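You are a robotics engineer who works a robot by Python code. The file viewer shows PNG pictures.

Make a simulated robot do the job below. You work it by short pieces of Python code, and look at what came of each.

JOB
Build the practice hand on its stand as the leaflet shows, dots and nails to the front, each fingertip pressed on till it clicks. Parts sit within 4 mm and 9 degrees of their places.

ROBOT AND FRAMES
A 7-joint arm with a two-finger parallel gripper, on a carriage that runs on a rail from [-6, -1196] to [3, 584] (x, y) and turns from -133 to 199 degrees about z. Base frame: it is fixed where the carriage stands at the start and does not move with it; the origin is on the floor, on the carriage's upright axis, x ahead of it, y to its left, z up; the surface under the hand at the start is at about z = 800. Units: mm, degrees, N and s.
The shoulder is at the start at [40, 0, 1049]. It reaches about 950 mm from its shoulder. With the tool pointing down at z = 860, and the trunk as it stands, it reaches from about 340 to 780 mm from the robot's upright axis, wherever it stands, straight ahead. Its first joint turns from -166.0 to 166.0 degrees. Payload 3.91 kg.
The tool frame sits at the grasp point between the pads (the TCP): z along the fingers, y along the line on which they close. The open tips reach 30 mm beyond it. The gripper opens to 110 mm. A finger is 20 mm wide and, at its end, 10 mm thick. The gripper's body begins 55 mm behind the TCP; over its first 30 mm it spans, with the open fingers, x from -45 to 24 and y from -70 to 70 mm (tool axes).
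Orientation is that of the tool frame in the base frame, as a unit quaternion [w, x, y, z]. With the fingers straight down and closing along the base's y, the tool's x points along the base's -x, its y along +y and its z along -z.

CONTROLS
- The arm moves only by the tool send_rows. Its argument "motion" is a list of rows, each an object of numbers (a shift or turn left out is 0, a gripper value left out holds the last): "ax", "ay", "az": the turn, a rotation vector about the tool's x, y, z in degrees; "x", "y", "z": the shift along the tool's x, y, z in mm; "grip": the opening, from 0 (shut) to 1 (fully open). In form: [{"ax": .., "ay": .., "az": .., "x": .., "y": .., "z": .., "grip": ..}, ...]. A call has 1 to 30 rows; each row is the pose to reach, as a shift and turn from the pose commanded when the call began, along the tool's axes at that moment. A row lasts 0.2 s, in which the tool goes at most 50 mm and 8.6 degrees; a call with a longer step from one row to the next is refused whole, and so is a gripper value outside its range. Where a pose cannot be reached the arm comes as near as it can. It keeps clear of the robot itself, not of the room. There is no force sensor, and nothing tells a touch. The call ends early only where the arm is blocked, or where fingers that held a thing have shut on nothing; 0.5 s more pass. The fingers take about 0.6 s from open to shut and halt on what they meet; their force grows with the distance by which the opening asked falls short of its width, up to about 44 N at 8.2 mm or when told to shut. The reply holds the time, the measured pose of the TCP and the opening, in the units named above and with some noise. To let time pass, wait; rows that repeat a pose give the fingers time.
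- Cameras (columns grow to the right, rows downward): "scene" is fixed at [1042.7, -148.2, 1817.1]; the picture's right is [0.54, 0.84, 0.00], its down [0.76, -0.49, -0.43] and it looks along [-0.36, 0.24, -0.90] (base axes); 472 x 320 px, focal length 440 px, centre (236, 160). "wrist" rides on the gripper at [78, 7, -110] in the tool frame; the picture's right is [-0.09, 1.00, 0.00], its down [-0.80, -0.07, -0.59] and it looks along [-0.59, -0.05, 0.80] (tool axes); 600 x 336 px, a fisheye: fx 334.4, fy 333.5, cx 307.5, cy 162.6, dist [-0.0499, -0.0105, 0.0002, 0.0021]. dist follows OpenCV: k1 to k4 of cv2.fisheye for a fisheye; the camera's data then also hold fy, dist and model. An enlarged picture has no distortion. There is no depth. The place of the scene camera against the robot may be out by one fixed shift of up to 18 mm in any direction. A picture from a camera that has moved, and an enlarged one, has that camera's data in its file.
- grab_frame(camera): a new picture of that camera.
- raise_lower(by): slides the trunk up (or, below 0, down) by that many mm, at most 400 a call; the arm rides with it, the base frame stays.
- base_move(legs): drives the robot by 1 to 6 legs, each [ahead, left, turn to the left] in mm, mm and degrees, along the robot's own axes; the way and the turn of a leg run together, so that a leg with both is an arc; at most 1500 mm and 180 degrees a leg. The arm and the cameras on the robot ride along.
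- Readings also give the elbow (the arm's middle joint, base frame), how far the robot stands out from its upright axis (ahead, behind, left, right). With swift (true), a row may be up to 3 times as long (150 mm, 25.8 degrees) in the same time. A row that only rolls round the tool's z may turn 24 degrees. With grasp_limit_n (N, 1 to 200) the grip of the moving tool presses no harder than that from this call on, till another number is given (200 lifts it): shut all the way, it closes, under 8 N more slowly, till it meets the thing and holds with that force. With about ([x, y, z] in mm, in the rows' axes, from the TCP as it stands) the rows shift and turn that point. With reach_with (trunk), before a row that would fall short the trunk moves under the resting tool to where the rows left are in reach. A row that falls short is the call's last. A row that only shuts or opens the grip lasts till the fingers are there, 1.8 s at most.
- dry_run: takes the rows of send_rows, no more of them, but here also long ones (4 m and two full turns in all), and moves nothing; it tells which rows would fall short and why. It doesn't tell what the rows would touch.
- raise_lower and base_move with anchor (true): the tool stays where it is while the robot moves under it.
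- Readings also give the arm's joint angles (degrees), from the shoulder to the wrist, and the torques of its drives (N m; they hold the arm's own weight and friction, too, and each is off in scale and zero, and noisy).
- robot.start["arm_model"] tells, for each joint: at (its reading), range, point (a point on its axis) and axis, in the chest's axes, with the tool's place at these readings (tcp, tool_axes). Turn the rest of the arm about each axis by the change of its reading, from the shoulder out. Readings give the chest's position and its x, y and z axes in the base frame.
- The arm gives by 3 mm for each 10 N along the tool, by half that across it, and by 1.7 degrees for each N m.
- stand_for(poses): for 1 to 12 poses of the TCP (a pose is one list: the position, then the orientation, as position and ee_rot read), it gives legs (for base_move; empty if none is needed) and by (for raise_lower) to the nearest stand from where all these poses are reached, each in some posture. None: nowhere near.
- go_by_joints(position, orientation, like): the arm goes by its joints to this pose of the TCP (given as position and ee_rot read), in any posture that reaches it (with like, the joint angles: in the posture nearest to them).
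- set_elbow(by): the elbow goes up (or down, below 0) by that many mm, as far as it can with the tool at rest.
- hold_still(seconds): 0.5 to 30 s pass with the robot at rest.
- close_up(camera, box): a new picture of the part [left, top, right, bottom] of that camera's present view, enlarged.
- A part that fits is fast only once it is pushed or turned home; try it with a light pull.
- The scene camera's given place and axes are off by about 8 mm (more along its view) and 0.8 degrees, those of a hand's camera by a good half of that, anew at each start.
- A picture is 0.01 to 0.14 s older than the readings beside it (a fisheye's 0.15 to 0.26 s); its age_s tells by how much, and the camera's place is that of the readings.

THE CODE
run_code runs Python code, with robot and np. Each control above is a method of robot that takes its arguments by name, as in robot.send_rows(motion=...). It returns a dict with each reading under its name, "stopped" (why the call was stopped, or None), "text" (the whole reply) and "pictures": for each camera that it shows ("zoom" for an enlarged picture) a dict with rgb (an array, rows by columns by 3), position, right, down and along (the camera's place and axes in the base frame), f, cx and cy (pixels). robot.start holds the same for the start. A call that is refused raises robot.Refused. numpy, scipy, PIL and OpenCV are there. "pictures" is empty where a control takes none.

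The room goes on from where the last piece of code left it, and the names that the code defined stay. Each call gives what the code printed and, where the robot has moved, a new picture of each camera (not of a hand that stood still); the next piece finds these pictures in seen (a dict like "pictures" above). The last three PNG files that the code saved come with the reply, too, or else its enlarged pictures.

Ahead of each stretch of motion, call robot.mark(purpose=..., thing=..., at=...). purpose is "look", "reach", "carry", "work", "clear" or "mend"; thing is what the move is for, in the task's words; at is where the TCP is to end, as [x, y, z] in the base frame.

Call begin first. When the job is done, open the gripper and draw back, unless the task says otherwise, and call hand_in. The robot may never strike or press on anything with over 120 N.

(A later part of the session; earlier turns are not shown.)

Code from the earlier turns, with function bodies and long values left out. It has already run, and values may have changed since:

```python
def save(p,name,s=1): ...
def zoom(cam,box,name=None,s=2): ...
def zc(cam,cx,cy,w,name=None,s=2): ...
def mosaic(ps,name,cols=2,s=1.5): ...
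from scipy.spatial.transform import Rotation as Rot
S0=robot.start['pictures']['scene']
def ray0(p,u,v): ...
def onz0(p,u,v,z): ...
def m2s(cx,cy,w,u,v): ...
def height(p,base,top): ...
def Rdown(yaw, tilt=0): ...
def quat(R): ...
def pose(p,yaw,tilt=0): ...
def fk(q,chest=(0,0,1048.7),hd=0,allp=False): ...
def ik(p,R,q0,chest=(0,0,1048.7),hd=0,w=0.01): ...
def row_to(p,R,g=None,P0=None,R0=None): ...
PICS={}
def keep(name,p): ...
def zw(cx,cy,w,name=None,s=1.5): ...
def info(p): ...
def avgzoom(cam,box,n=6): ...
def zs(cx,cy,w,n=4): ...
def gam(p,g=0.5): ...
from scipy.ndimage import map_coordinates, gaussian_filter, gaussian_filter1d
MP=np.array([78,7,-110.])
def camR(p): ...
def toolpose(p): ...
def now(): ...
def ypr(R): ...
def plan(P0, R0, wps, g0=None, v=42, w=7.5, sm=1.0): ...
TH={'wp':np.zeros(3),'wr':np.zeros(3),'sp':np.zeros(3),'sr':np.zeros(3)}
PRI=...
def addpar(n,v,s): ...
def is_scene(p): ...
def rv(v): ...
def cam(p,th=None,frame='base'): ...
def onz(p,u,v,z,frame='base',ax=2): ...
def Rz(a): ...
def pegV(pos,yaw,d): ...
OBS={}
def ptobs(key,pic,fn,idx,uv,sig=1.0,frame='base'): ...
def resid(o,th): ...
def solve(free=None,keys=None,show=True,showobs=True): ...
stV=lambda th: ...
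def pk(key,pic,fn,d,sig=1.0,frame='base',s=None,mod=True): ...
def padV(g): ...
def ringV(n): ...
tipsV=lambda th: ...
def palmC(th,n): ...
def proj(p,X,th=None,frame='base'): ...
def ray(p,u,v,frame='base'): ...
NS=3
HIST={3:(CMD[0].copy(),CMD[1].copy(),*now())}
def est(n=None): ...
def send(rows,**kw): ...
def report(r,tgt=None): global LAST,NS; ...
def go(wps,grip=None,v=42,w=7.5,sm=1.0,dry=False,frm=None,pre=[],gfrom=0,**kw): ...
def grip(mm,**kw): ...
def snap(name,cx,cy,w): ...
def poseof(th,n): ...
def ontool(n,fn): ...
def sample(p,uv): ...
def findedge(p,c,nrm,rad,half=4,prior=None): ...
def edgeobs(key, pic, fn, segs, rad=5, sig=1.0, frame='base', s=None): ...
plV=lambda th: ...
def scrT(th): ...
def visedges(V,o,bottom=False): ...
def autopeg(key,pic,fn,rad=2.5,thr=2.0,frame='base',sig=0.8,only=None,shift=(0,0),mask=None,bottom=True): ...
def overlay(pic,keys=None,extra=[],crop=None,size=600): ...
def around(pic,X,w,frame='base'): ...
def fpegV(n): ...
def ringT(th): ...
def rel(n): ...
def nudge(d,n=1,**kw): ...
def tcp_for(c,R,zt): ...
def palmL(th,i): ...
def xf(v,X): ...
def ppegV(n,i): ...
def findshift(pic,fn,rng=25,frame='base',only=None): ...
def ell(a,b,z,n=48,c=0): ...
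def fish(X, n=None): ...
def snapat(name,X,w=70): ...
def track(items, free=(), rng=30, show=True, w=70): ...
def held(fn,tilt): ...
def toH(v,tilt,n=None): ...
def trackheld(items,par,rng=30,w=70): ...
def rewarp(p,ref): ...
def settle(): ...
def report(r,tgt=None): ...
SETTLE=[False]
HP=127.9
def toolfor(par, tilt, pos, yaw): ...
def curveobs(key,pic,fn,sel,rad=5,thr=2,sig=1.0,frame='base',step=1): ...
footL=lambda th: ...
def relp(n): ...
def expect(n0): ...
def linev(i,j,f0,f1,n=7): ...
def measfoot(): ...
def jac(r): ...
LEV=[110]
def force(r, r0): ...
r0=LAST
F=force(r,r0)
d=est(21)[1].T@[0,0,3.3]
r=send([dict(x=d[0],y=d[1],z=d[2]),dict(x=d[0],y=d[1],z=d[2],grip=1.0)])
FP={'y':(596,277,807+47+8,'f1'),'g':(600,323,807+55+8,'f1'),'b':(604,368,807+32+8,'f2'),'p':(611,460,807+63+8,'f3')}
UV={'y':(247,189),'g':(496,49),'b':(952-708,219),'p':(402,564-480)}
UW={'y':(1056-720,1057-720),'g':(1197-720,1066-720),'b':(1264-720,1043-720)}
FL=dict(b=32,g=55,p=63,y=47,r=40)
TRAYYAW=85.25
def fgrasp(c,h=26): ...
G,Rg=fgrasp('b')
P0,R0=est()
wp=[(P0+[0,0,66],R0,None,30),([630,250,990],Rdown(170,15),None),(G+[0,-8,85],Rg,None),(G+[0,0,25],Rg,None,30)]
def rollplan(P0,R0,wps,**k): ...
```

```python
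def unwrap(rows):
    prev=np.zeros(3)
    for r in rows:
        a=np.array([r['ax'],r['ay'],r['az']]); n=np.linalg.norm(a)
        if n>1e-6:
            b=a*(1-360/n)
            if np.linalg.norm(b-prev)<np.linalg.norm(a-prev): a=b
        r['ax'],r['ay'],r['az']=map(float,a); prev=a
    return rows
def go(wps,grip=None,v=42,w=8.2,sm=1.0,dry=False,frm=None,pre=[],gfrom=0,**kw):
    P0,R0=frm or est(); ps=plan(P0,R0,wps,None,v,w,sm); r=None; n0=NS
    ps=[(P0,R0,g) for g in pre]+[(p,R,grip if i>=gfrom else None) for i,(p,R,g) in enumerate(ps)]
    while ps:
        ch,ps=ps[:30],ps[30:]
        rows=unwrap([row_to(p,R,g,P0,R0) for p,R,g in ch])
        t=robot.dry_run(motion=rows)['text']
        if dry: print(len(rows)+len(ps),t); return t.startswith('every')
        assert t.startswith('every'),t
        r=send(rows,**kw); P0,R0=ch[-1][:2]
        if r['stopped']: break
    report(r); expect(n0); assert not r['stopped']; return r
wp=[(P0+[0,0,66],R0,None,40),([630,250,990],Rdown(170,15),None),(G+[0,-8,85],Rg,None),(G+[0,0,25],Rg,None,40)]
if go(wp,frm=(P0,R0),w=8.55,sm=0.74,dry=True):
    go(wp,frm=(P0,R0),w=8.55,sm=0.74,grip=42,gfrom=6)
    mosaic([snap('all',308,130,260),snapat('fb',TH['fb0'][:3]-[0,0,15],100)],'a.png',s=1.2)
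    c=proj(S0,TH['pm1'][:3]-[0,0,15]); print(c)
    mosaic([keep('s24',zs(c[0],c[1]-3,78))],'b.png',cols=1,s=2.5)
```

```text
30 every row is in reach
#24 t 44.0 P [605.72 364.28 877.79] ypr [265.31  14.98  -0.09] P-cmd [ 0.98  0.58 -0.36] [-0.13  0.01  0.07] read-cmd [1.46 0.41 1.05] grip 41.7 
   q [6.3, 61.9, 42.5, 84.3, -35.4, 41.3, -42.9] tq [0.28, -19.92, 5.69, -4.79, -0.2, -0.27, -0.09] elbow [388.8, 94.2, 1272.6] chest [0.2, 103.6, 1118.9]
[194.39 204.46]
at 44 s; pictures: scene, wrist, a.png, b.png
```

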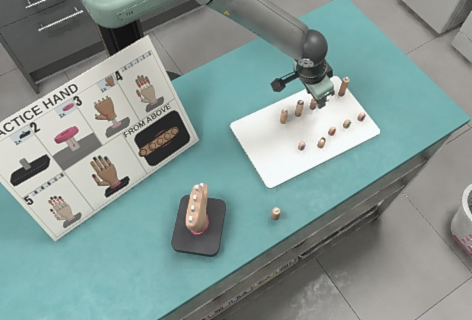

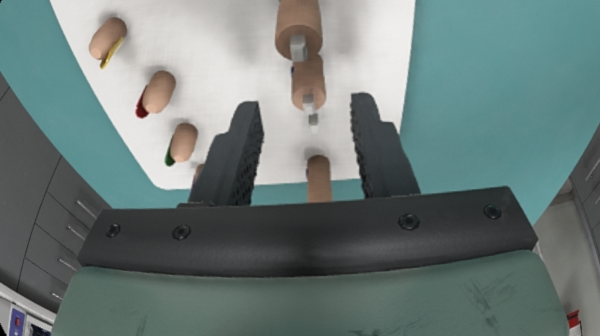

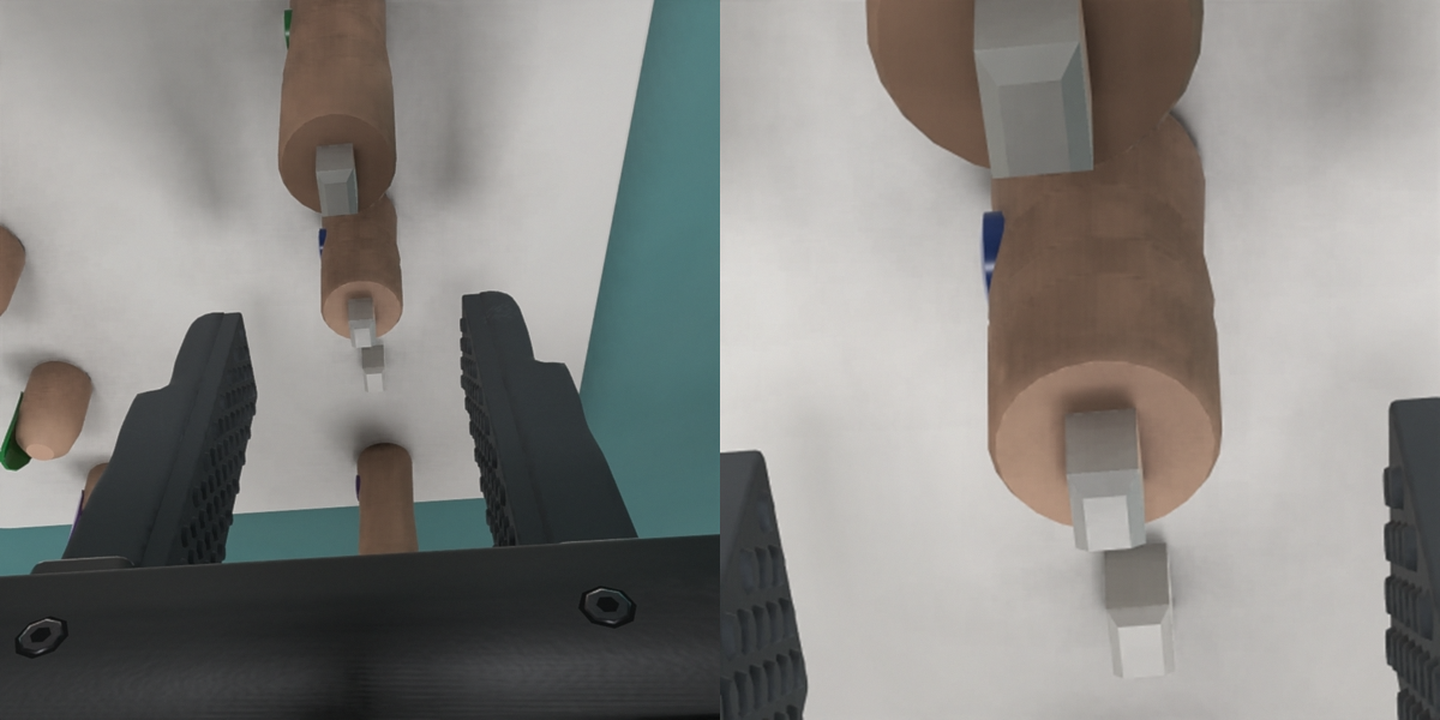

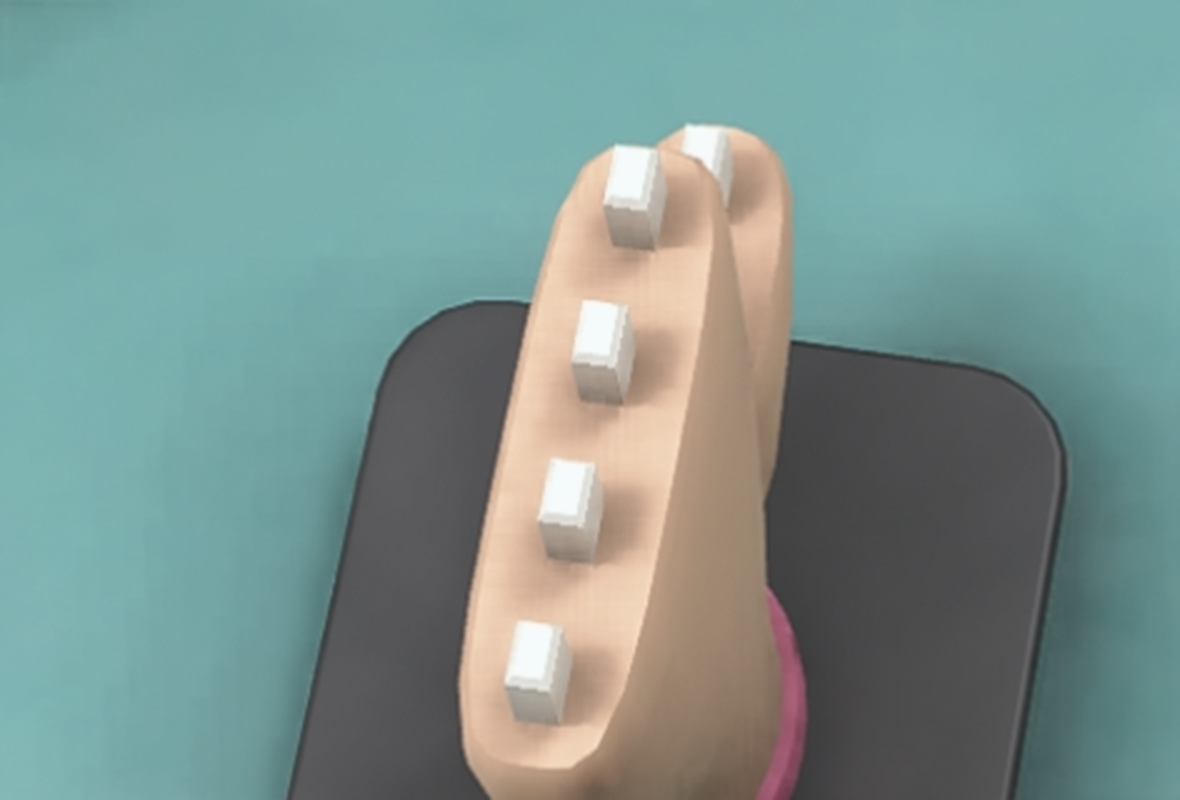

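```python
TH['e24']*=0
for c in 'ygbp': PRI['f%s0'%c]=(np.r_[TH['f%s0'%c][:3],85.25],np.array([20,20,5 if c!='p' else 1,1.0]))
ks=track([('fb',fpegV('fb0'),{}),('fg',fpegV('fg0'),{})],free=['fb0','fg0'] if 0 else [],rng=40)
addpar('tipr',[3.5],[1])
def tipC(c): return lambda th:ell(th['tipr'][0],th['tipr'][0],0,24)+np.r_[th['t'+c],th['tipz']]
for c in 'yrg':
    snapat('t'+c,np.r_[TH['t'+c],TH['tipz']-8],70); print(c,proj(PICS['w24_t'+c],np.r_[TH['t'+c],TH['tipz']])*1.2)
sh=findshift('s24',ppegV('pm1',3),10); print(sh)
for it in range(2):
    for i in range(1,5): autopeg('pm24_%d'%i,'s24',ppegV('pm1',i),shift=sh*(1-it),rad=2)
    solve(['pm1'],['pm24_%d'%i for i in range(1,5)],it==1,it)
mosaic([PICS['w24_t'+c] for c in 'yrg']+[overlay('w24_fb',crop=(150,150,300))],'a.png',s=1.2)
mosaic([overlay('w24_fg'),overlay('s24',crop=(130,40,260))],'b.png',s=1)
```

```text
fit {'w24_fb': (25, 1.06), 'w24_fg': (29, 1.37)} 
  true [604.81 364.27 876.56] [265.77  14.96  -0.63] true-cmd [ 0.08  0.57 -1.59] [-0.11  0.55  0.53]
y [382.02 452.06]
r [363.78 458.56]
g [358.6  443.84]
[1. 1.]
pm1 [724.88 -53.35 962.77 318.81  -0.07   0.16] +- [0.35 0.12 0.93 0.11 0.4  0.35]
{'pm24_1': 0.27, 'pm24_2': 0.21, 'pm24_3': 0.18, 'pm24_4': 0.16}
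at 44 s; pictures: a.png, b.png
```

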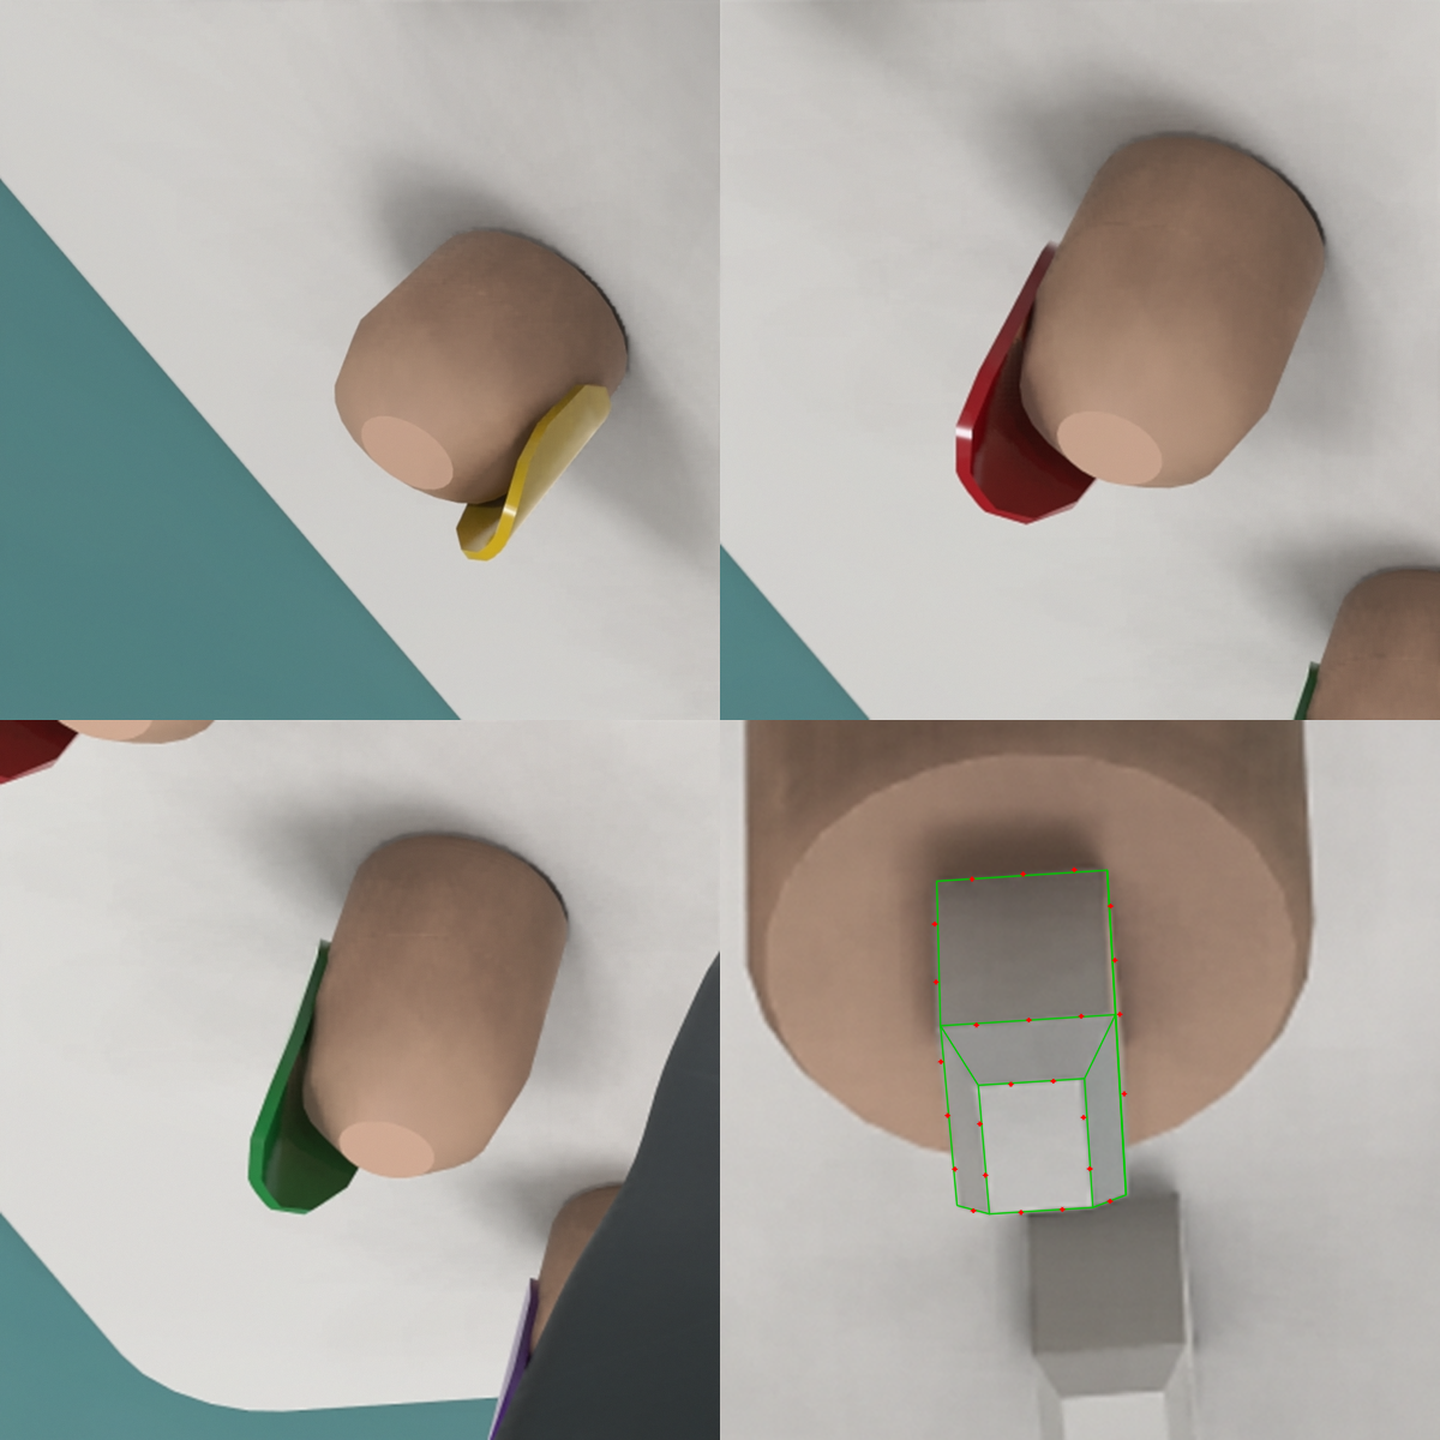

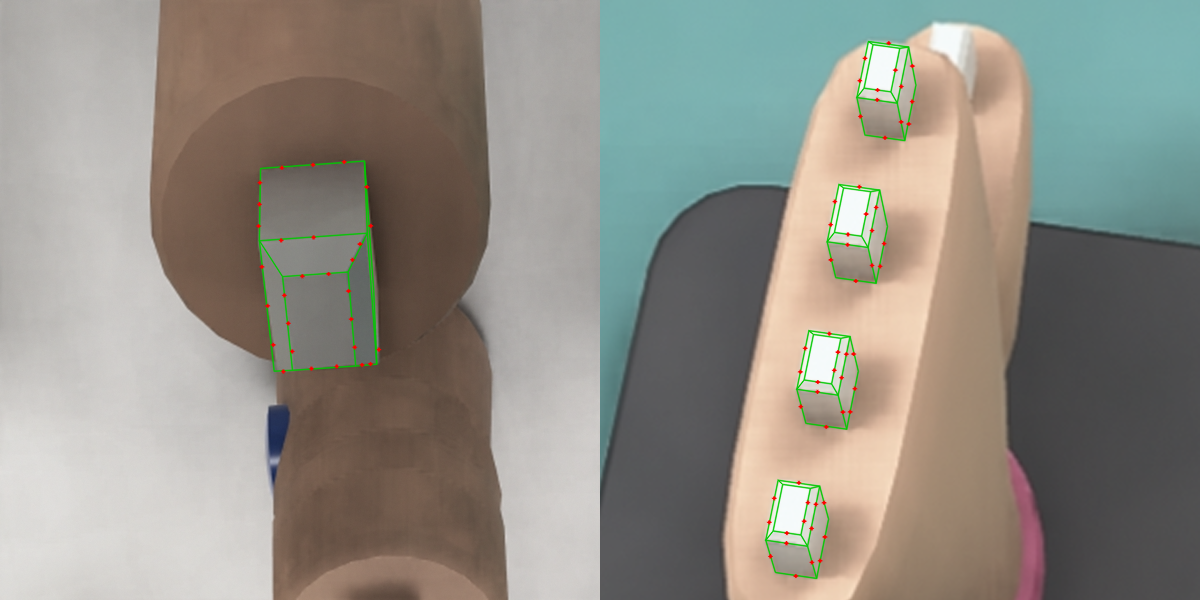

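```python
import time
pk('t24y','w24_ty',tipsV,{1:(407,453)}); pk('t24r','w24_tr',tipsV,{2:(1110,447)}); pk('t24g','w24_tg',tipsV,{3:(386,1149)})
for c in 'ygb': OBS['f%s0w'%c]['sig']=2
OBS['pmz']=dict(kind='fn',fn=lambda th:np.array([th['pm1'][2]-th['st'][2]-98,th['pm0'][2]-th['tab'][0]-128])/0.3)
for k in ('e3','e6','e7','e8','e11','e13','e14','e2','e4','e5'): PRI[k]=(np.zeros(6),np.array([1.2,1.2,1.6,.25,.25,.3]))
class Spy(dict):
    def __init__(s,d): super().__init__(d); s.used=set()
    def __getitem__(s,k): s.used.add(k); return dict.__getitem__(s,k)
def solveall(show=(),free=None,keys=None,it=5):
    keys=keys or list(OBS); dep={}
    for k in keys: s=Spy(TH); resid(OBS[k],s); dep[k]=s.used
    free=[k for k in (free or TH) if any(k in d for d in dep.values())]; sz=np.cumsum([0]+[len(TH[k]) for k in free]); pos={k:sz[i] for i,k in enumerate(free)}
    w=np.concatenate([1/PRI[k][1] for k in free]); x0=np.concatenate([PRI[k][0] for k in free])
    for _ in range(it):
        x=np.concatenate([TH[k] for k in free]); A=np.diag(w*w); b=w*w*(x-x0)
        for k in keys:
            r=resid(OBS[k],TH); cols=[];J=[]
            for p in dep[k]:
                if p in pos:
                    for i in range(len(TH[p])):
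                        th=dict(TH); th[p]=TH[p].copy(); th[p][i]+=1e-4; J.append((resid(OBS[k],th)-r)/1e-4); cols.append(pos[p]+i)
            if not cols: continue
            J=np.array(J); ww=1/np.sqrt(1+r*r/2.25); A[np.ix_(cols,cols)]+=(J*ww)@J.T; b[cols]+=(J*ww)@r
        d=np.linalg.solve(A,b); x=x-d
        for i,k in enumerate(free): TH[k]=x[sz[i]:sz[i+1]]
        if np.abs(d).max()<.01: break
    sd=np.sqrt(np.diag(np.linalg.inv(A)))
    for k in show: print(k,TH[k],'+-',sd[pos[k]:pos[k]+len(TH[k])])
    print('poor:',{k:v for k in keys if (v:=round(float(np.sqrt(np.mean(resid(OBS[k],TH)**2))),2))>0.8})
t=time.time(); solveall(['wp','wr','sp','sr','st','tab','pm1','fy0','fg0','fb0','fp0','fpd','tipz','tb','ty','tr','tg','tp','e24']); print(time.time()-t, est()[0],ypr(est()[1]),est()[0]-HIST[NS][0])
```

```text
wp [-2.62  1.65 -1.46] +- [0.31 0.24 0.49]
wr [ 0.09 -0.43 -0.33] +- [0.08 0.08 0.06]
sp [ -0.93  -6.75 -19.72] +- [0.89 1.26 1.34]
sr [ 0.81 -0.08 -0.08] +- [0.05 0.07 0.07]
st [724.35 -53.18 864.83 138.74] +- [0.32 0.33 0.53 0.1 ]
tab [798.88] +- [0.57]
pm1 [724.89 -53.16 962.82 318.78  -0.06   0.1 ] +- [0.34 0.35 0.56 0.13 0.4  0.35]
fy0 [596.33 278.15 861.73  85.18] +- [0.67 0.66 1.17 0.92]
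fg0 [600.41 323.64 870.38  85.48] +- [0.51 0.53 0.65 0.26]
fb0 [604.09 369.56 848.37  85.3 ] +- [0.54 0.6  0.65 0.4 ]
fp0 [611.32 461.59 878.03  85.27] +- [0.89 0.96 1.   0.91]
fpd [3.54 2.55 1.02 1.52 8.02] +- [0.02 0.01 0.01 0.03 0.05]
tipz [833.05] +- [0.61]
tb [686.41 270.54] +- [0.47 0.44]
ty [708.15 315.98] +- [0.52 0.49]
tr [693.76 362.18] +- [0.56 0.54]
tg [697.49 408.07] +- [0.61 0.61]
tp [701.25 453.93] +- [0.68 0.69]
e24 [-0.37 -0.32 -0.2   0.14 -0.08  0.03] +- [0.54 0.56 0.43 0.12 0.13 0.12]
poor: {'pad2R': 0.96, 'fr_s': 0.86, 'pl_w17': 1.17, 'ft_s21': 1.02, 'fg0s': 0.92, 'fg0w': 0.85, 'fb0w': 1.07}
0.9971423149108887 [605.35 363.96 877.59] [265.35  15.13  -0.02] [ 0.61  0.26 -0.56]
at 44 s; pictures: none, as the robot has not moved
```

```python
def curveshift(pic,q,rng):
    p=PICS[pic]; C=(q[1:]+q[:-1])/2; T=q[1:]-q[:-1]; T/=np.linalg.norm(T,axis=1)[:,None]; N=np.c_[-T[:,1],T[:,0]]
    sample(p,C); F=gaussian_filter(p['_f'],(.7,.7,0)); gy,gx=np.gradient(F,axis=(0,1)); H,W=F.shape[:2]
    d=np.arange(-rng,rng+1); sc=np.zeros((len(d),len(d)))
    for c,n in zip(C,N):
        ix=np.clip(int(c[0])+d,0,W-1); iy=np.clip(int(c[1])+d,0,H-1)
        sc+=np.minimum(np.linalg.norm(gx[np.ix_(iy,ix)]*n[0]+gy[np.ix_(iy,ix)]*n[1],axis=2),7)
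    j,i=np.unravel_index(sc.argmax(),sc.shape); return np.array([d[i],d[j]],float),sc.max()/len(C)
def circobs(key,pic,fn,rng=25,frame='base',sig=1.0,minsc=4.5):
    p=PICS[pic]; q=proj(p,fn(TH),None,frame); sh,sc=curveshift(pic,q,rng); q=q+sh; idx=[];uv=[]
    if sc<minsc: return 0
    for i in range(len(q)-1):
        t=q[i+1]-q[i]; t/=np.linalg.norm(t); c=(q[i]+q[i+1])/2; x,m=findedge(p,c,np.array([-t[1],t[0]]),2.5,2,prior=2.5)
        if m>1.5 and np.linalg.norm(x-c)<3: idx.append((i,i+1)); uv.append(x)
    if len(idx)<6: return 0
    OBS[key]=dict(kind='edge',pic=pic,fn=fn,idx=np.array(idx),uv=np.array(uv),sig=sig,frame=frame); return len(idx)
def visible(X,m=7):
    c=fish(X)
    if not(m+3<c[0]<597-m and m+1<c[1]<200): return False
    if FULL[0]!=NS: FULL[0]=NS; FULL[1]=robot.grab_frame(camera='wrist')['pictures']['wrist']['rgb'].astype(int)
    return True
FULL=[0,0]
def clearof(X,g):
    # line of sight from the wrist camera clear of the gripper's fingers and body?
    P,R=est(); x=R.T@(np.array(X)-P); o=MP+TH['wp']; s=o+(x-o)*np.linspace(0,1,200)[:,None]
    fin=(abs(s[:,0])<15)&(abs(s[:,1])>g/2-3)&(abs(s[:,1])<g/2+20)&(s[:,2]<34)
    body=(s[:,0]<28)&(s[:,0]>-28)&(abs(s[:,1])<80)&(s[:,2]<-52)
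    c=fish(X); return not(fin.any() or body.any()) and 12<c[0]<588 and 10<c[1]<326
ONTRAY=dict(f=set('bgpy'),t=set('byrgp'))
def locate(items,tips=(),g=42,free=(),rng=30):
    n=NS; keys=[]; fr=['e%d'%n]
    for name,fn,o in items:
        snapat(name,fn(TH)[:8].mean(0)); k='w%d_%s'%(n,name)
        sh=findshift(k,fn,rng,only=o.get('only'))
        if autopeg(k,k,fn,shift=sh,**o): keys.append(k); solve(fr+list(free),keys+[q for q in OBS if q in [f+'s' for f in free]],False,False)
    for c in tips:
        X=np.r_[TH['t'+c],TH['tipz']]
        if clearof(X,g):
            snapat('t'+c,X-[0,0,5]); k='w%d_t%s'%(n,c)
            if circobs(k,k,tipC(c),sig=1.5): keys.append(k)
    solveall(it=3) if free else solve(fr,keys,False,False)
    for name,fn,o in items: k='w%d_%s'%(n,name); autopeg(k,k,fn,shift=findshift(k,fn,3,only=o.get('only')),**o)
    keys=[k for k in keys if k in OBS]; solveall(show=free,it=3) if free else solve(fr,keys,False,False)
    P,R=est(); print('  fit',{k:(len(OBS[k]['uv']),round(float(np.sqrt(np.mean(resid(OBS[k],TH)**2))),2)) for k in keys},'\n  true',P,ypr(R),'true-cmd',P-HIST[n][0],Rot.from_matrix(R@HIST[n][1].T).as_rotvec(degrees=True))
    return keys
PRI['tipr']=(np.array([3.5]),np.array([1.]))
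print(np.linalg.norm(onz(PICS['w24_tr'],(1057-720)/1.2,436/1.2,TH['tipz'][0])-onz(PICS['w24_tr'],(1163-720)/1.2,458/1.2,TH['tipz'][0]))/2)
TH['tipr'][0]=np.linalg.norm(onz(PICS['w24_tr'],(1057-720)/1.2,436/1.2,TH['tipz'][0])-onz(PICS['w24_tr'],(1163-720)/1.2,458/1.2,TH['tipz'][0]))/2
print([circobs('t24'+c,'w24_t'+c,tipC(c),sig=1.5) for c in 'yrg']); solveall(['tipr'])
def flen(c): return TH['f%s0'%c][2]-8-TH['tab'][0]-(0 if c=='r' else 8)
def fgrasp(c,h=26):
    v=TH['f%s0'%c]; R=Rdown(TRAYYAW+180,15); return tcp_for(v[:3]+[0,0,h-8-flen(c)],R,20),R
G,Rg=fgrasp('b',25)
SETTLE[0]=False
go([(G,Rg,None)],v=15,sm=0.5); r0=LAST
r=grip(0,grasp_limit_n=30); LEV[0]=30; print('F',force(r,r0))
ks=locate([('fg',fpegV('fg0'),{})],tips='byrgp',g=18)
print('off target',est()[0]-G)
mosaic([snap('held',306,110,100)]+[overlay(k) for k in ks],'a.png',s=1.1)
```

```text
3.539782287195367
[23, 23, 24]
tipr [3.54] +- [0.02]
poor: {'pad2R': 0.96, 'fr_s': 0.86, 'pl_w17': 1.17, 'ft_s21': 1.02, 'fg0s': 0.92, 'fg0w': 0.85, 'fb0w': 1.07}
#25 t 44.9 P [602.22 362.45 852.38] ypr [265.36  15.08  -0.11] P-cmd [-0.79 -1.69  0.62] [0.09 0.05 0.19] read-cmd [ 0.09 -1.24  0.85] grip 41.7 
   q [5.6, 64.1, 40.9, 84.3, -36.3, 38.8, -42.6] tq [-0.38, -20.08, 5.44, -4.47, -0.25, -0.34, -0.03] elbow [395.1, 95.9, 1259.0] chest [0.2, 103.7, 1118.9]
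#26 t 46.1 P [602.2  362.45 852.58] ypr [265.37  15.08  -0.11] P-cmd [-0.81 -1.69  0.82] [0.09 0.06 0.19] read-cmd [ 0.09 -1.24  0.95] grip 16.3 
   q [5.6, 64.0, 40.9, 84.3, -36.3, 38.9, -42.6] tq [-0.01, -19.88, 5.38, -4.75, -0.21, -0.28, -0.13] elbow [395.1, 95.9, 1259.0] chest [0.2, 103.6, 1118.9]
F [ 0.57 -0.12 -0.45]
  fit {'w26_fg': (41, 0.39), 'w26_ty': (24, 0.35), 'w26_tr': (23, 0.3)} 
  true [603.06 363.32 851.26] [265.31  15.12  -0.09] true-cmd [ 0.05 -0.81 -0.49] [0.12 0.03 0.13]
off target [-0.6  -1.06  0.06]
at 46 s; pictures: scene, wrist, a.png
```

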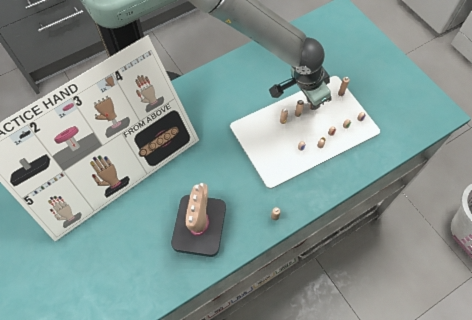

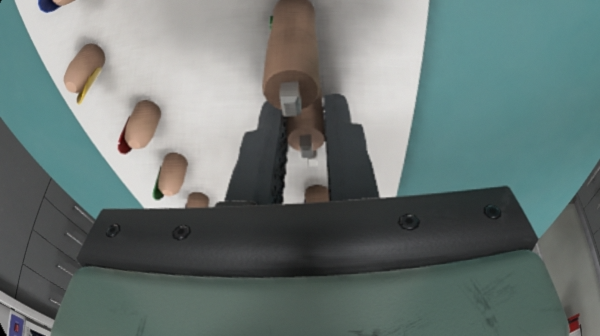

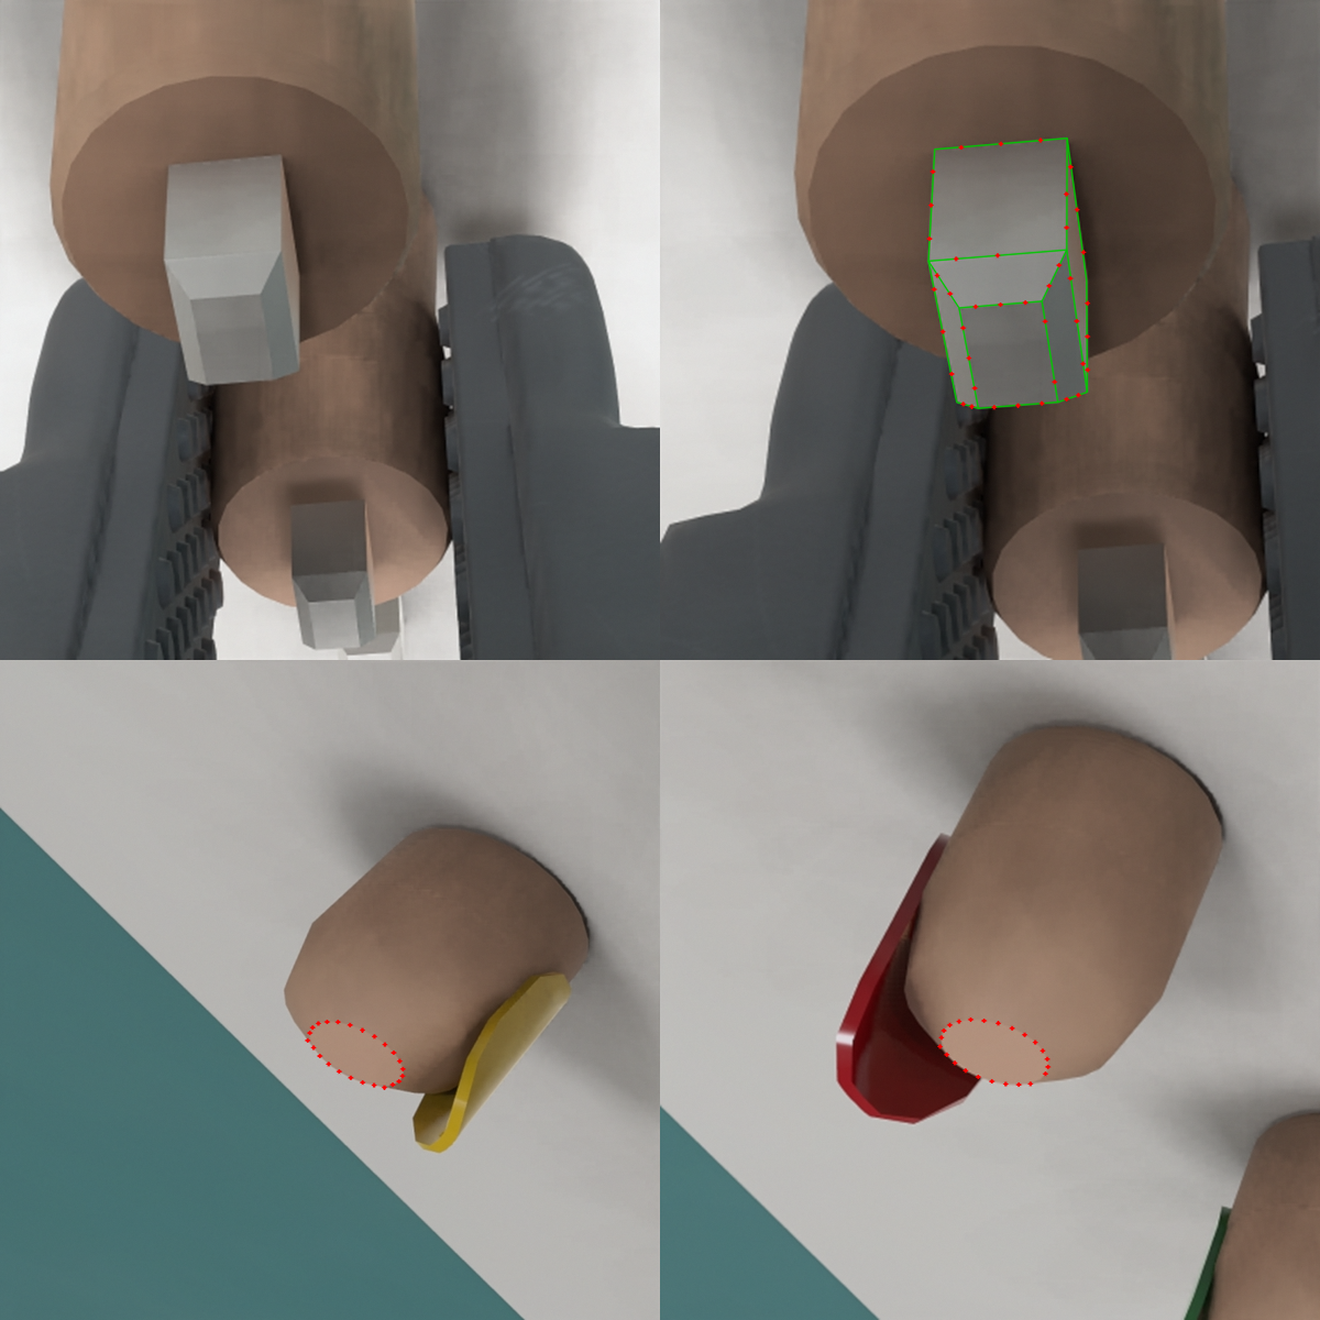

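```python
def fpegH(n,tilt=15): return held(lambda th:xf(th[n],pegV(np.zeros(3),0,th['fpd'])),tilt)
def holdfinger(c,tilt=15,flip=0):
    n='f%sH'%c; v=TH['f%s0'%c].copy(); v[3]+=flip; h=toH(v,tilt); h[3]%=360; addpar(n,h,[.4,1.5,.2,2,.7,.7]); print('expected',h)
    return trackheld([('h',fpegH(n,tilt),{})],n,rng=20,w=60)
holdfinger('b')
U=Rz(TH['st'][3])[:,0]; VV=Rz(TH['st'][3])[:,1]; IDX=dict(r=0,y=1,p=2,g=3,b=4)
def pegtop(i): return ppegV('pm1',i)(TH)[:4].mean(0)
def ftarget(c,tilt=15): return toolfor('f%sH'%c,tilt,pegtop(IDX[c])+[0,0,flen(c)+8],TH['pm1'][3])
def carry(c,Pt,Rt,gap=7,lift=70,what='finger'):
    P0,R0=est(); y0=ypr(R0)[0]; y1=ypr(Rt)[0]
    A=P0+[0,0,lift]; B=Pt+U*35+[0,0,32]; M=(A+B)/2; M[2]=B[2]+8
    wp=[(P0+[0,0,22],R0,None,14),(A,R0,None),(M,Rdown((y0+y1)/2,ypr(Rt)[1]),None),(B,Rt,None),(Pt+[0,0,gap],Rt,None,22)]
    SETTLE[0]=True; go(wp,sm=0.8)
NAME=dict(b='blue',g='green',p='purple',y='yellow',r='red')
Pt,Rt=ftarget('b'); print(Pt,ypr(Rt))
robot.mark(purpose='carry',thing='blue finger',at=(Pt-[0,0,16]).round(1).tolist())
carry('b',Pt,Rt)
trackheld([('h',fpegH('fbH'),{})],'fbH',rng=20,w=60)
mosaic([snap('all',308,110,220),snap('held',306,100,100),overlay('w%d_h'%NS)],'a.png',s=1.2)
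```

```text
expected [ -6.27   0.52  -2.9  179.96  -0.09   0.12]
fbH [ -6.28  -0.06  -2.96 180.42  -0.37   0.15] +- [0.17 0.02 0.15 0.26 0.24 0.33]
{'w26_h': 0.46}
[ 746.09  -71.77 1007.2 ] [138.36  15.15  -0.37]
#27 t 51.5 P [ 744.99  -71.07 1014.71] ypr [138.42  15.17  -0.3 ] P-cmd [ 0.07 -0.12 -1.  ] [0.06 0.07 0.19] read-cmd [ 0.38  1.04 -1.01] grip 16.3 
   q [15.1, 54.3, 6.3, 57.8, -14.9, 55.6, 37.0] tq [-0.04, -22.63, 0.84, -7.09, -0.42, -0.27, -0.12] elbow [362.7, 22.7, 1312.7] chest [0.4, 102.9, 1120.0]
fbH [ -6.23  -0.05  -2.95 180.04  -0.11   0.2 ] +- [0.17 0.02 0.15 0.26 0.24 0.33]
{'w27_h': 0.18}
at 51 s; pictures: scene, wrist, a.png
```

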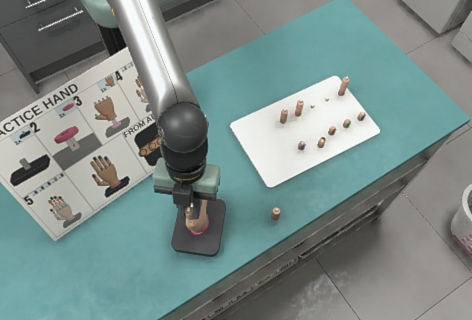

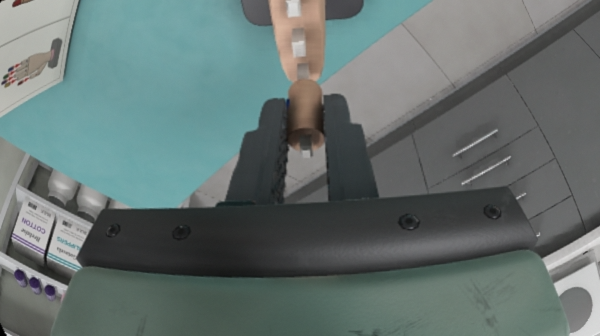

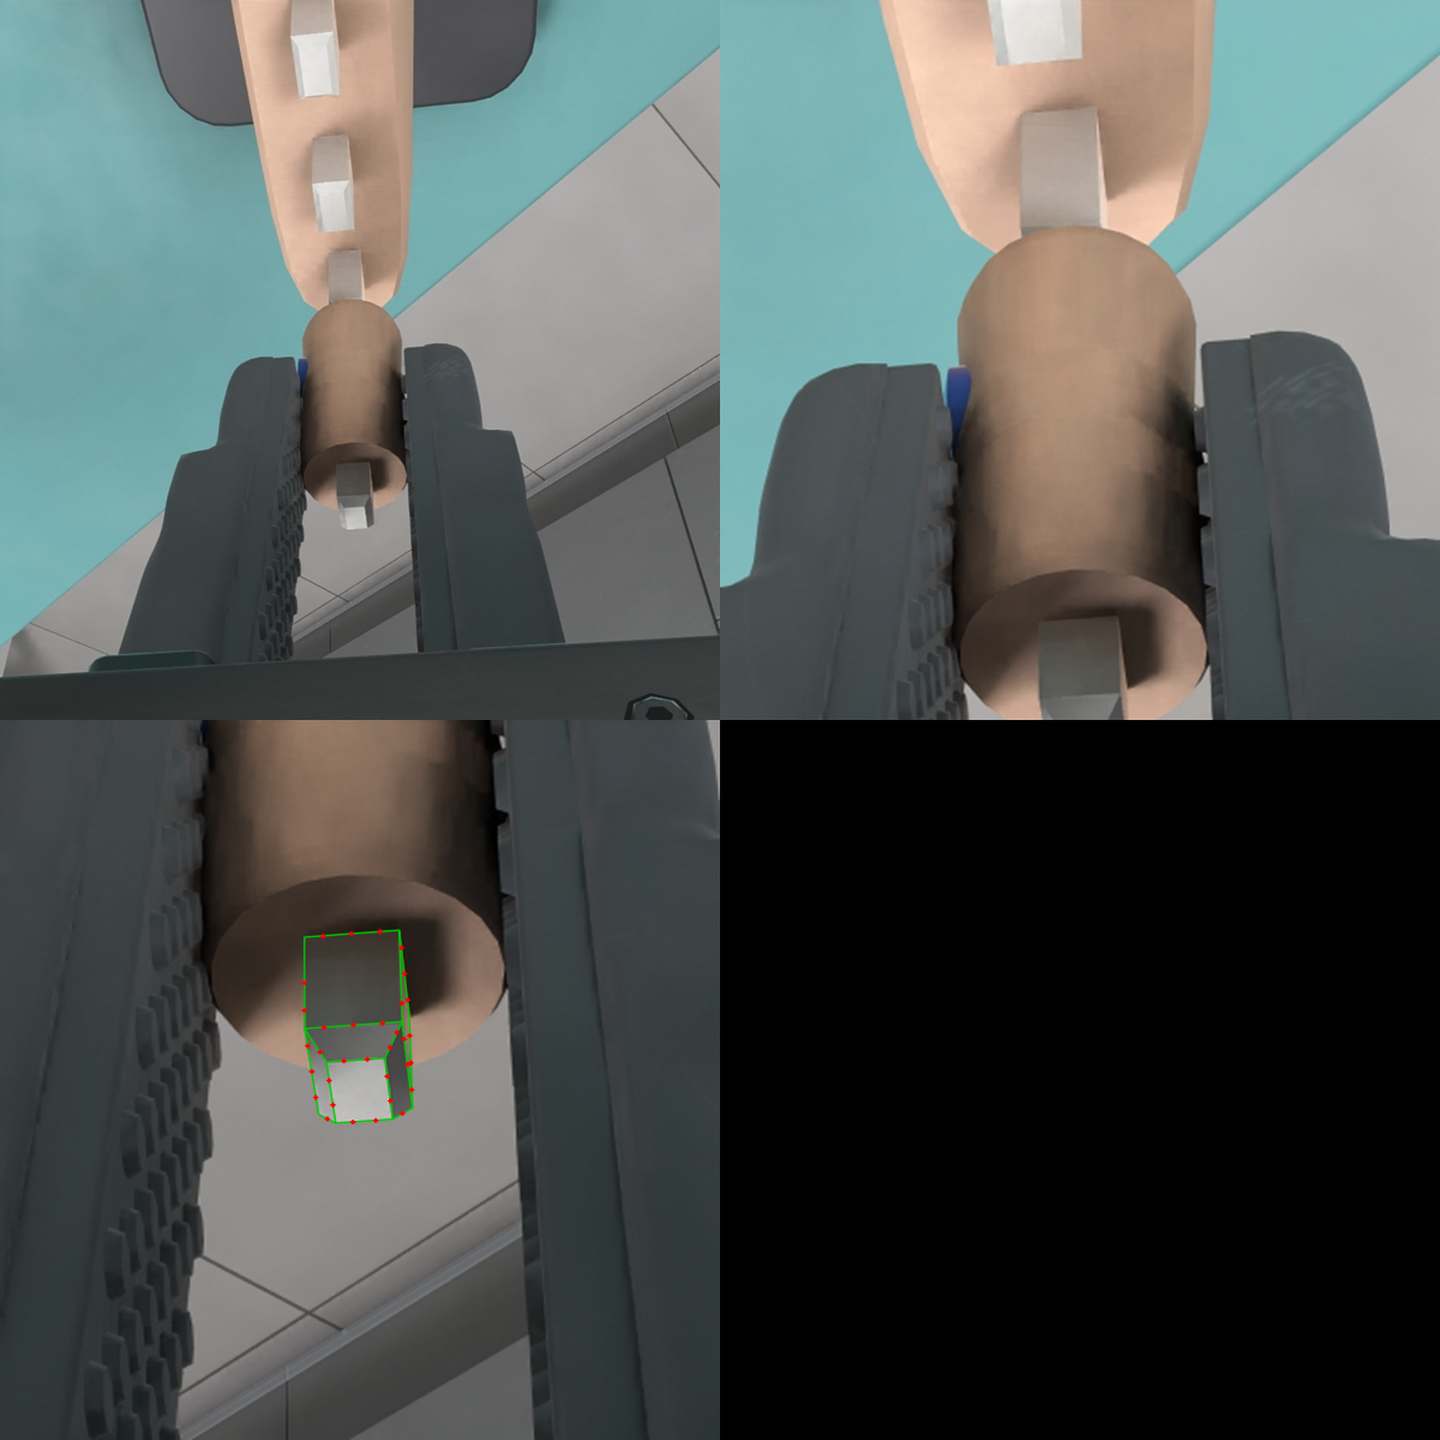

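```python
OBS.pop('w26_h')
addpar('fbr',[9.3],[1])
def fbase(c,tilt=15):
    L=flen(c); return held(lambda th:xf(th['f%sH'%c],ell(th['fbr'][0],th['fbr'][0],-8-L,36)),tilt)
NEAR=lambda e:e in [(5,9),(6,10),(9,10)]
def plateobs():
    n=NS; ks=[]
    for nm,cx in (('pl',262),('pr',345)):
        snap(nm,cx,40,80); k='w%d_%s'%(n,nm)
        segs=[(0,1,.45,.84),(1,2,.19,.3)] if nm=='pl' else [(3,2,.45,.84),(2,1,.19,.28)]
        for j,(a,b,f0,f1) in enumerate(segs):
            if curveobs(k+str(j),k,linev(a,b,f0,f1,7 if j==0 else 3),lambda i,c:1,rad=20,thr=12,sig=2): ks.append(k+str(j))
            else: OBS.pop(k+str(j))
    return ks
def relf(c,tilt=15):
    P,R=est(); b=P+R@fbase(c,tilt)(TH)[:-1].mean(0); d=Rz(TH['st'][3]).T@(b-pegtop(IDX[c])); print('base - peg top (stand axes)',d); return d
ks=locate([('p3',ppegV('pm1',3),{}),('p2',ppegV('pm1',2),{}),('p4',ppegV('pm1',4),dict(only=NEAR))],free=['pm1']); relf('b')
ks2=plateobs()
curveobs('w27_base','w27_held',fbase('b'),lambda i,c:10<=i<26,rad=10,frame='tool')
solveall(['wp','wr','pm1','fbH','fbr','e27']); relf('b'); print(est()[0]-HIST[NS][0])
mosaic([overlay(k,size=450) for k in ks+['w27_pl','w27_pr']]+[overlay('w27_held',extra=[proj(PICS['w27_held'],fbase('b')(TH),None,'tool')],size=450)],'a.png',cols=3,s=1)
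```

```text
poor: {'pad2R': 0.96, 'fr_s': 0.87, 'pl_w17': 1.17, 'ft_s21': 1.02, 'fg0s': 0.94, 'fg0w': 0.86, 'fb0w': 1.07}
pm1 [724.85 -53.26 963.1  318.82   0.01   0.  ] +- [0.32 0.33 0.46 0.12 0.22 0.21]
poor: {'pad2R': 0.96, 'fr_s': 0.87, 'pl_w17': 1.17, 'ft_s21': 1.02, 'fg0s': 0.94, 'fg0w': 0.86, 'fb0w': 1.07}
  fit {'w27_p3': (36, 0.34), 'w27_p2': (27, 0.34), 'w27_p4': (8, 0.76)} 
  true [ 745.3   -70.22 1014.02] [138.42  15.12  -0.32] true-cmd [ 0.38  0.73 -1.69] [0.11 0.09 0.2 ]
base - peg top (stand axes) [ 1.76 -0.87  6.49]
wp [-2.65  1.59 -1.38] +- [0.27 0.23 0.33]
wr [ 0.09 -0.42 -0.33] +- [0.08 0.07 0.06]
pm1 [724.87 -53.26 963.03 318.82   0.06  -0.01] +- [0.32 0.33 0.45 0.11 0.14 0.13]
fbH [ -6.17  -0.04  -2.91 180.06  -0.19   0.45] +- [0.24 0.09 0.18 0.27 0.09 0.21]
fbr [8.35] +- [0.08]
e27 [ 0.24  0.86 -0.67  0.08 -0.02  0.01] +- [0.39 0.35 0.42 0.12 0.11 0.11]
poor: {'pad2R': 0.96, 'fr_s': 0.86, 'pl_w17': 1.17, 'ft_s21': 1.03, 'fg0s': 0.94, 'fg0w': 0.86, 'fb0w': 1.08, 'w27_base': 1.5}
base - peg top (stand axes) [ 2.07 -0.81  6.56]
[ 0.32  0.73 -1.67]
at 51 s; pictures: a.png
```

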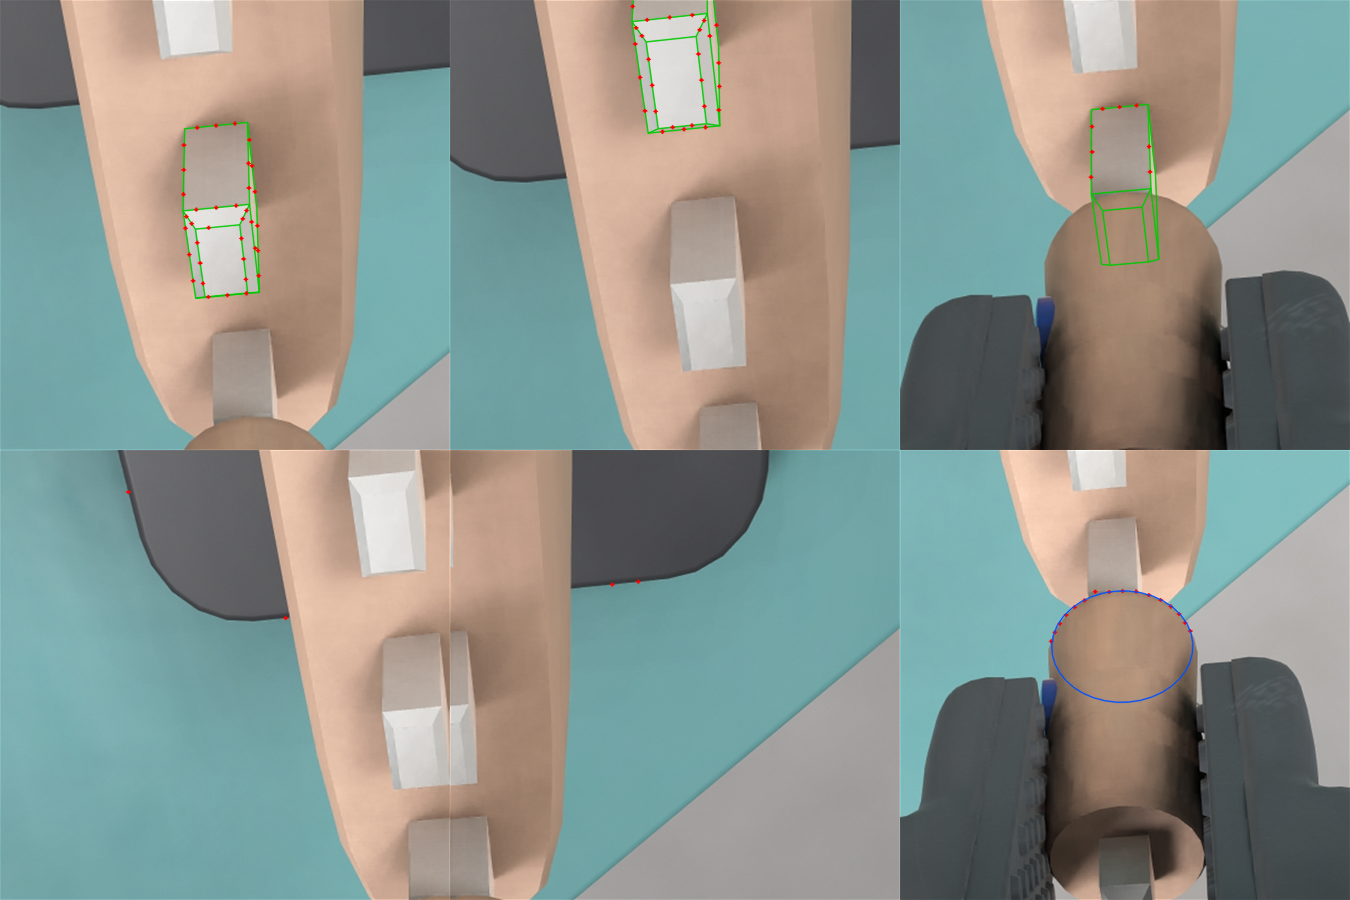

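```python
OBS['w27_base']['sig']=3; solveall(['fbH','fbr'])
RS=Rz(TH['st'][3])
def nudge(d,n=1,**kw):
    n0=NS; R=est()[1]; d=R.T@np.array(d,float)
    r=send([dict(x=float(d[0]*k/n),y=float(d[1]*k/n),z=float(d[2]*k/n)) for k in range(1,n+1)],**kw); report(r); expect(n0); return r
SETTLE[0]=True
nudge(RS@[-1.7,0.6,-4.8],n=2); relf('b')
ks=locate([('p3',ppegV('pm1',3),{}),('p2',ppegV('pm1',2),{}),('p4',ppegV('pm1',4),dict(only=lambda e:e==(9,10)))]); relf('b')
mosaic([overlay(k,size=450) for k in ks],'a.png',cols=3,s=1)
```

```text
fbH [ -6.21  -0.04  -2.92 180.07  -0.16   0.31] +- [0.25 0.09 0.18 0.28 0.15 0.3 ]
fbr [8.45] +- [0.15]
poor: {'pad2R': 0.97, 'fr_s': 0.87, 'pl_w17': 1.17, 'ft_s21': 1.02, 'fg0s': 0.94, 'fg0w': 0.86, 'fb0w': 1.08}
#28 t 52.7 P [ 746.5   -71.91 1011.05] ypr [138.43  15.2   -0.36] P-cmd [0.7  0.62 0.14] [0.09 0.   0.2 ] read-cmd [-0.7   1.73 -0.21] grip 16.3 
   q [15.2, 54.6, 6.3, 57.8, -14.9, 55.2, 37.0] tq [0.27, -22.38, 1.11, -7.36, -0.48, -0.29, -0.08] elbow [359.9, 20.4, 1307.8] chest [0.4, 102.9, 1120.0]
base - peg top (stand axes) [ 0.19 -0.22  1.71]
  fit {'w28_p3': (31, 0.18), 'w28_p2': (27, 0.21), 'w28_p4': (3, 0.15)} 
  true [ 745.38  -71.88 1010.1 ] [138.46  15.12  -0.35] true-cmd [-0.41  0.65 -0.81] [0.13 0.07 0.23]
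base - peg top (stand axes) [0.72 0.35 2.58]
at 53 s; pictures: scene, wrist, a.png
```

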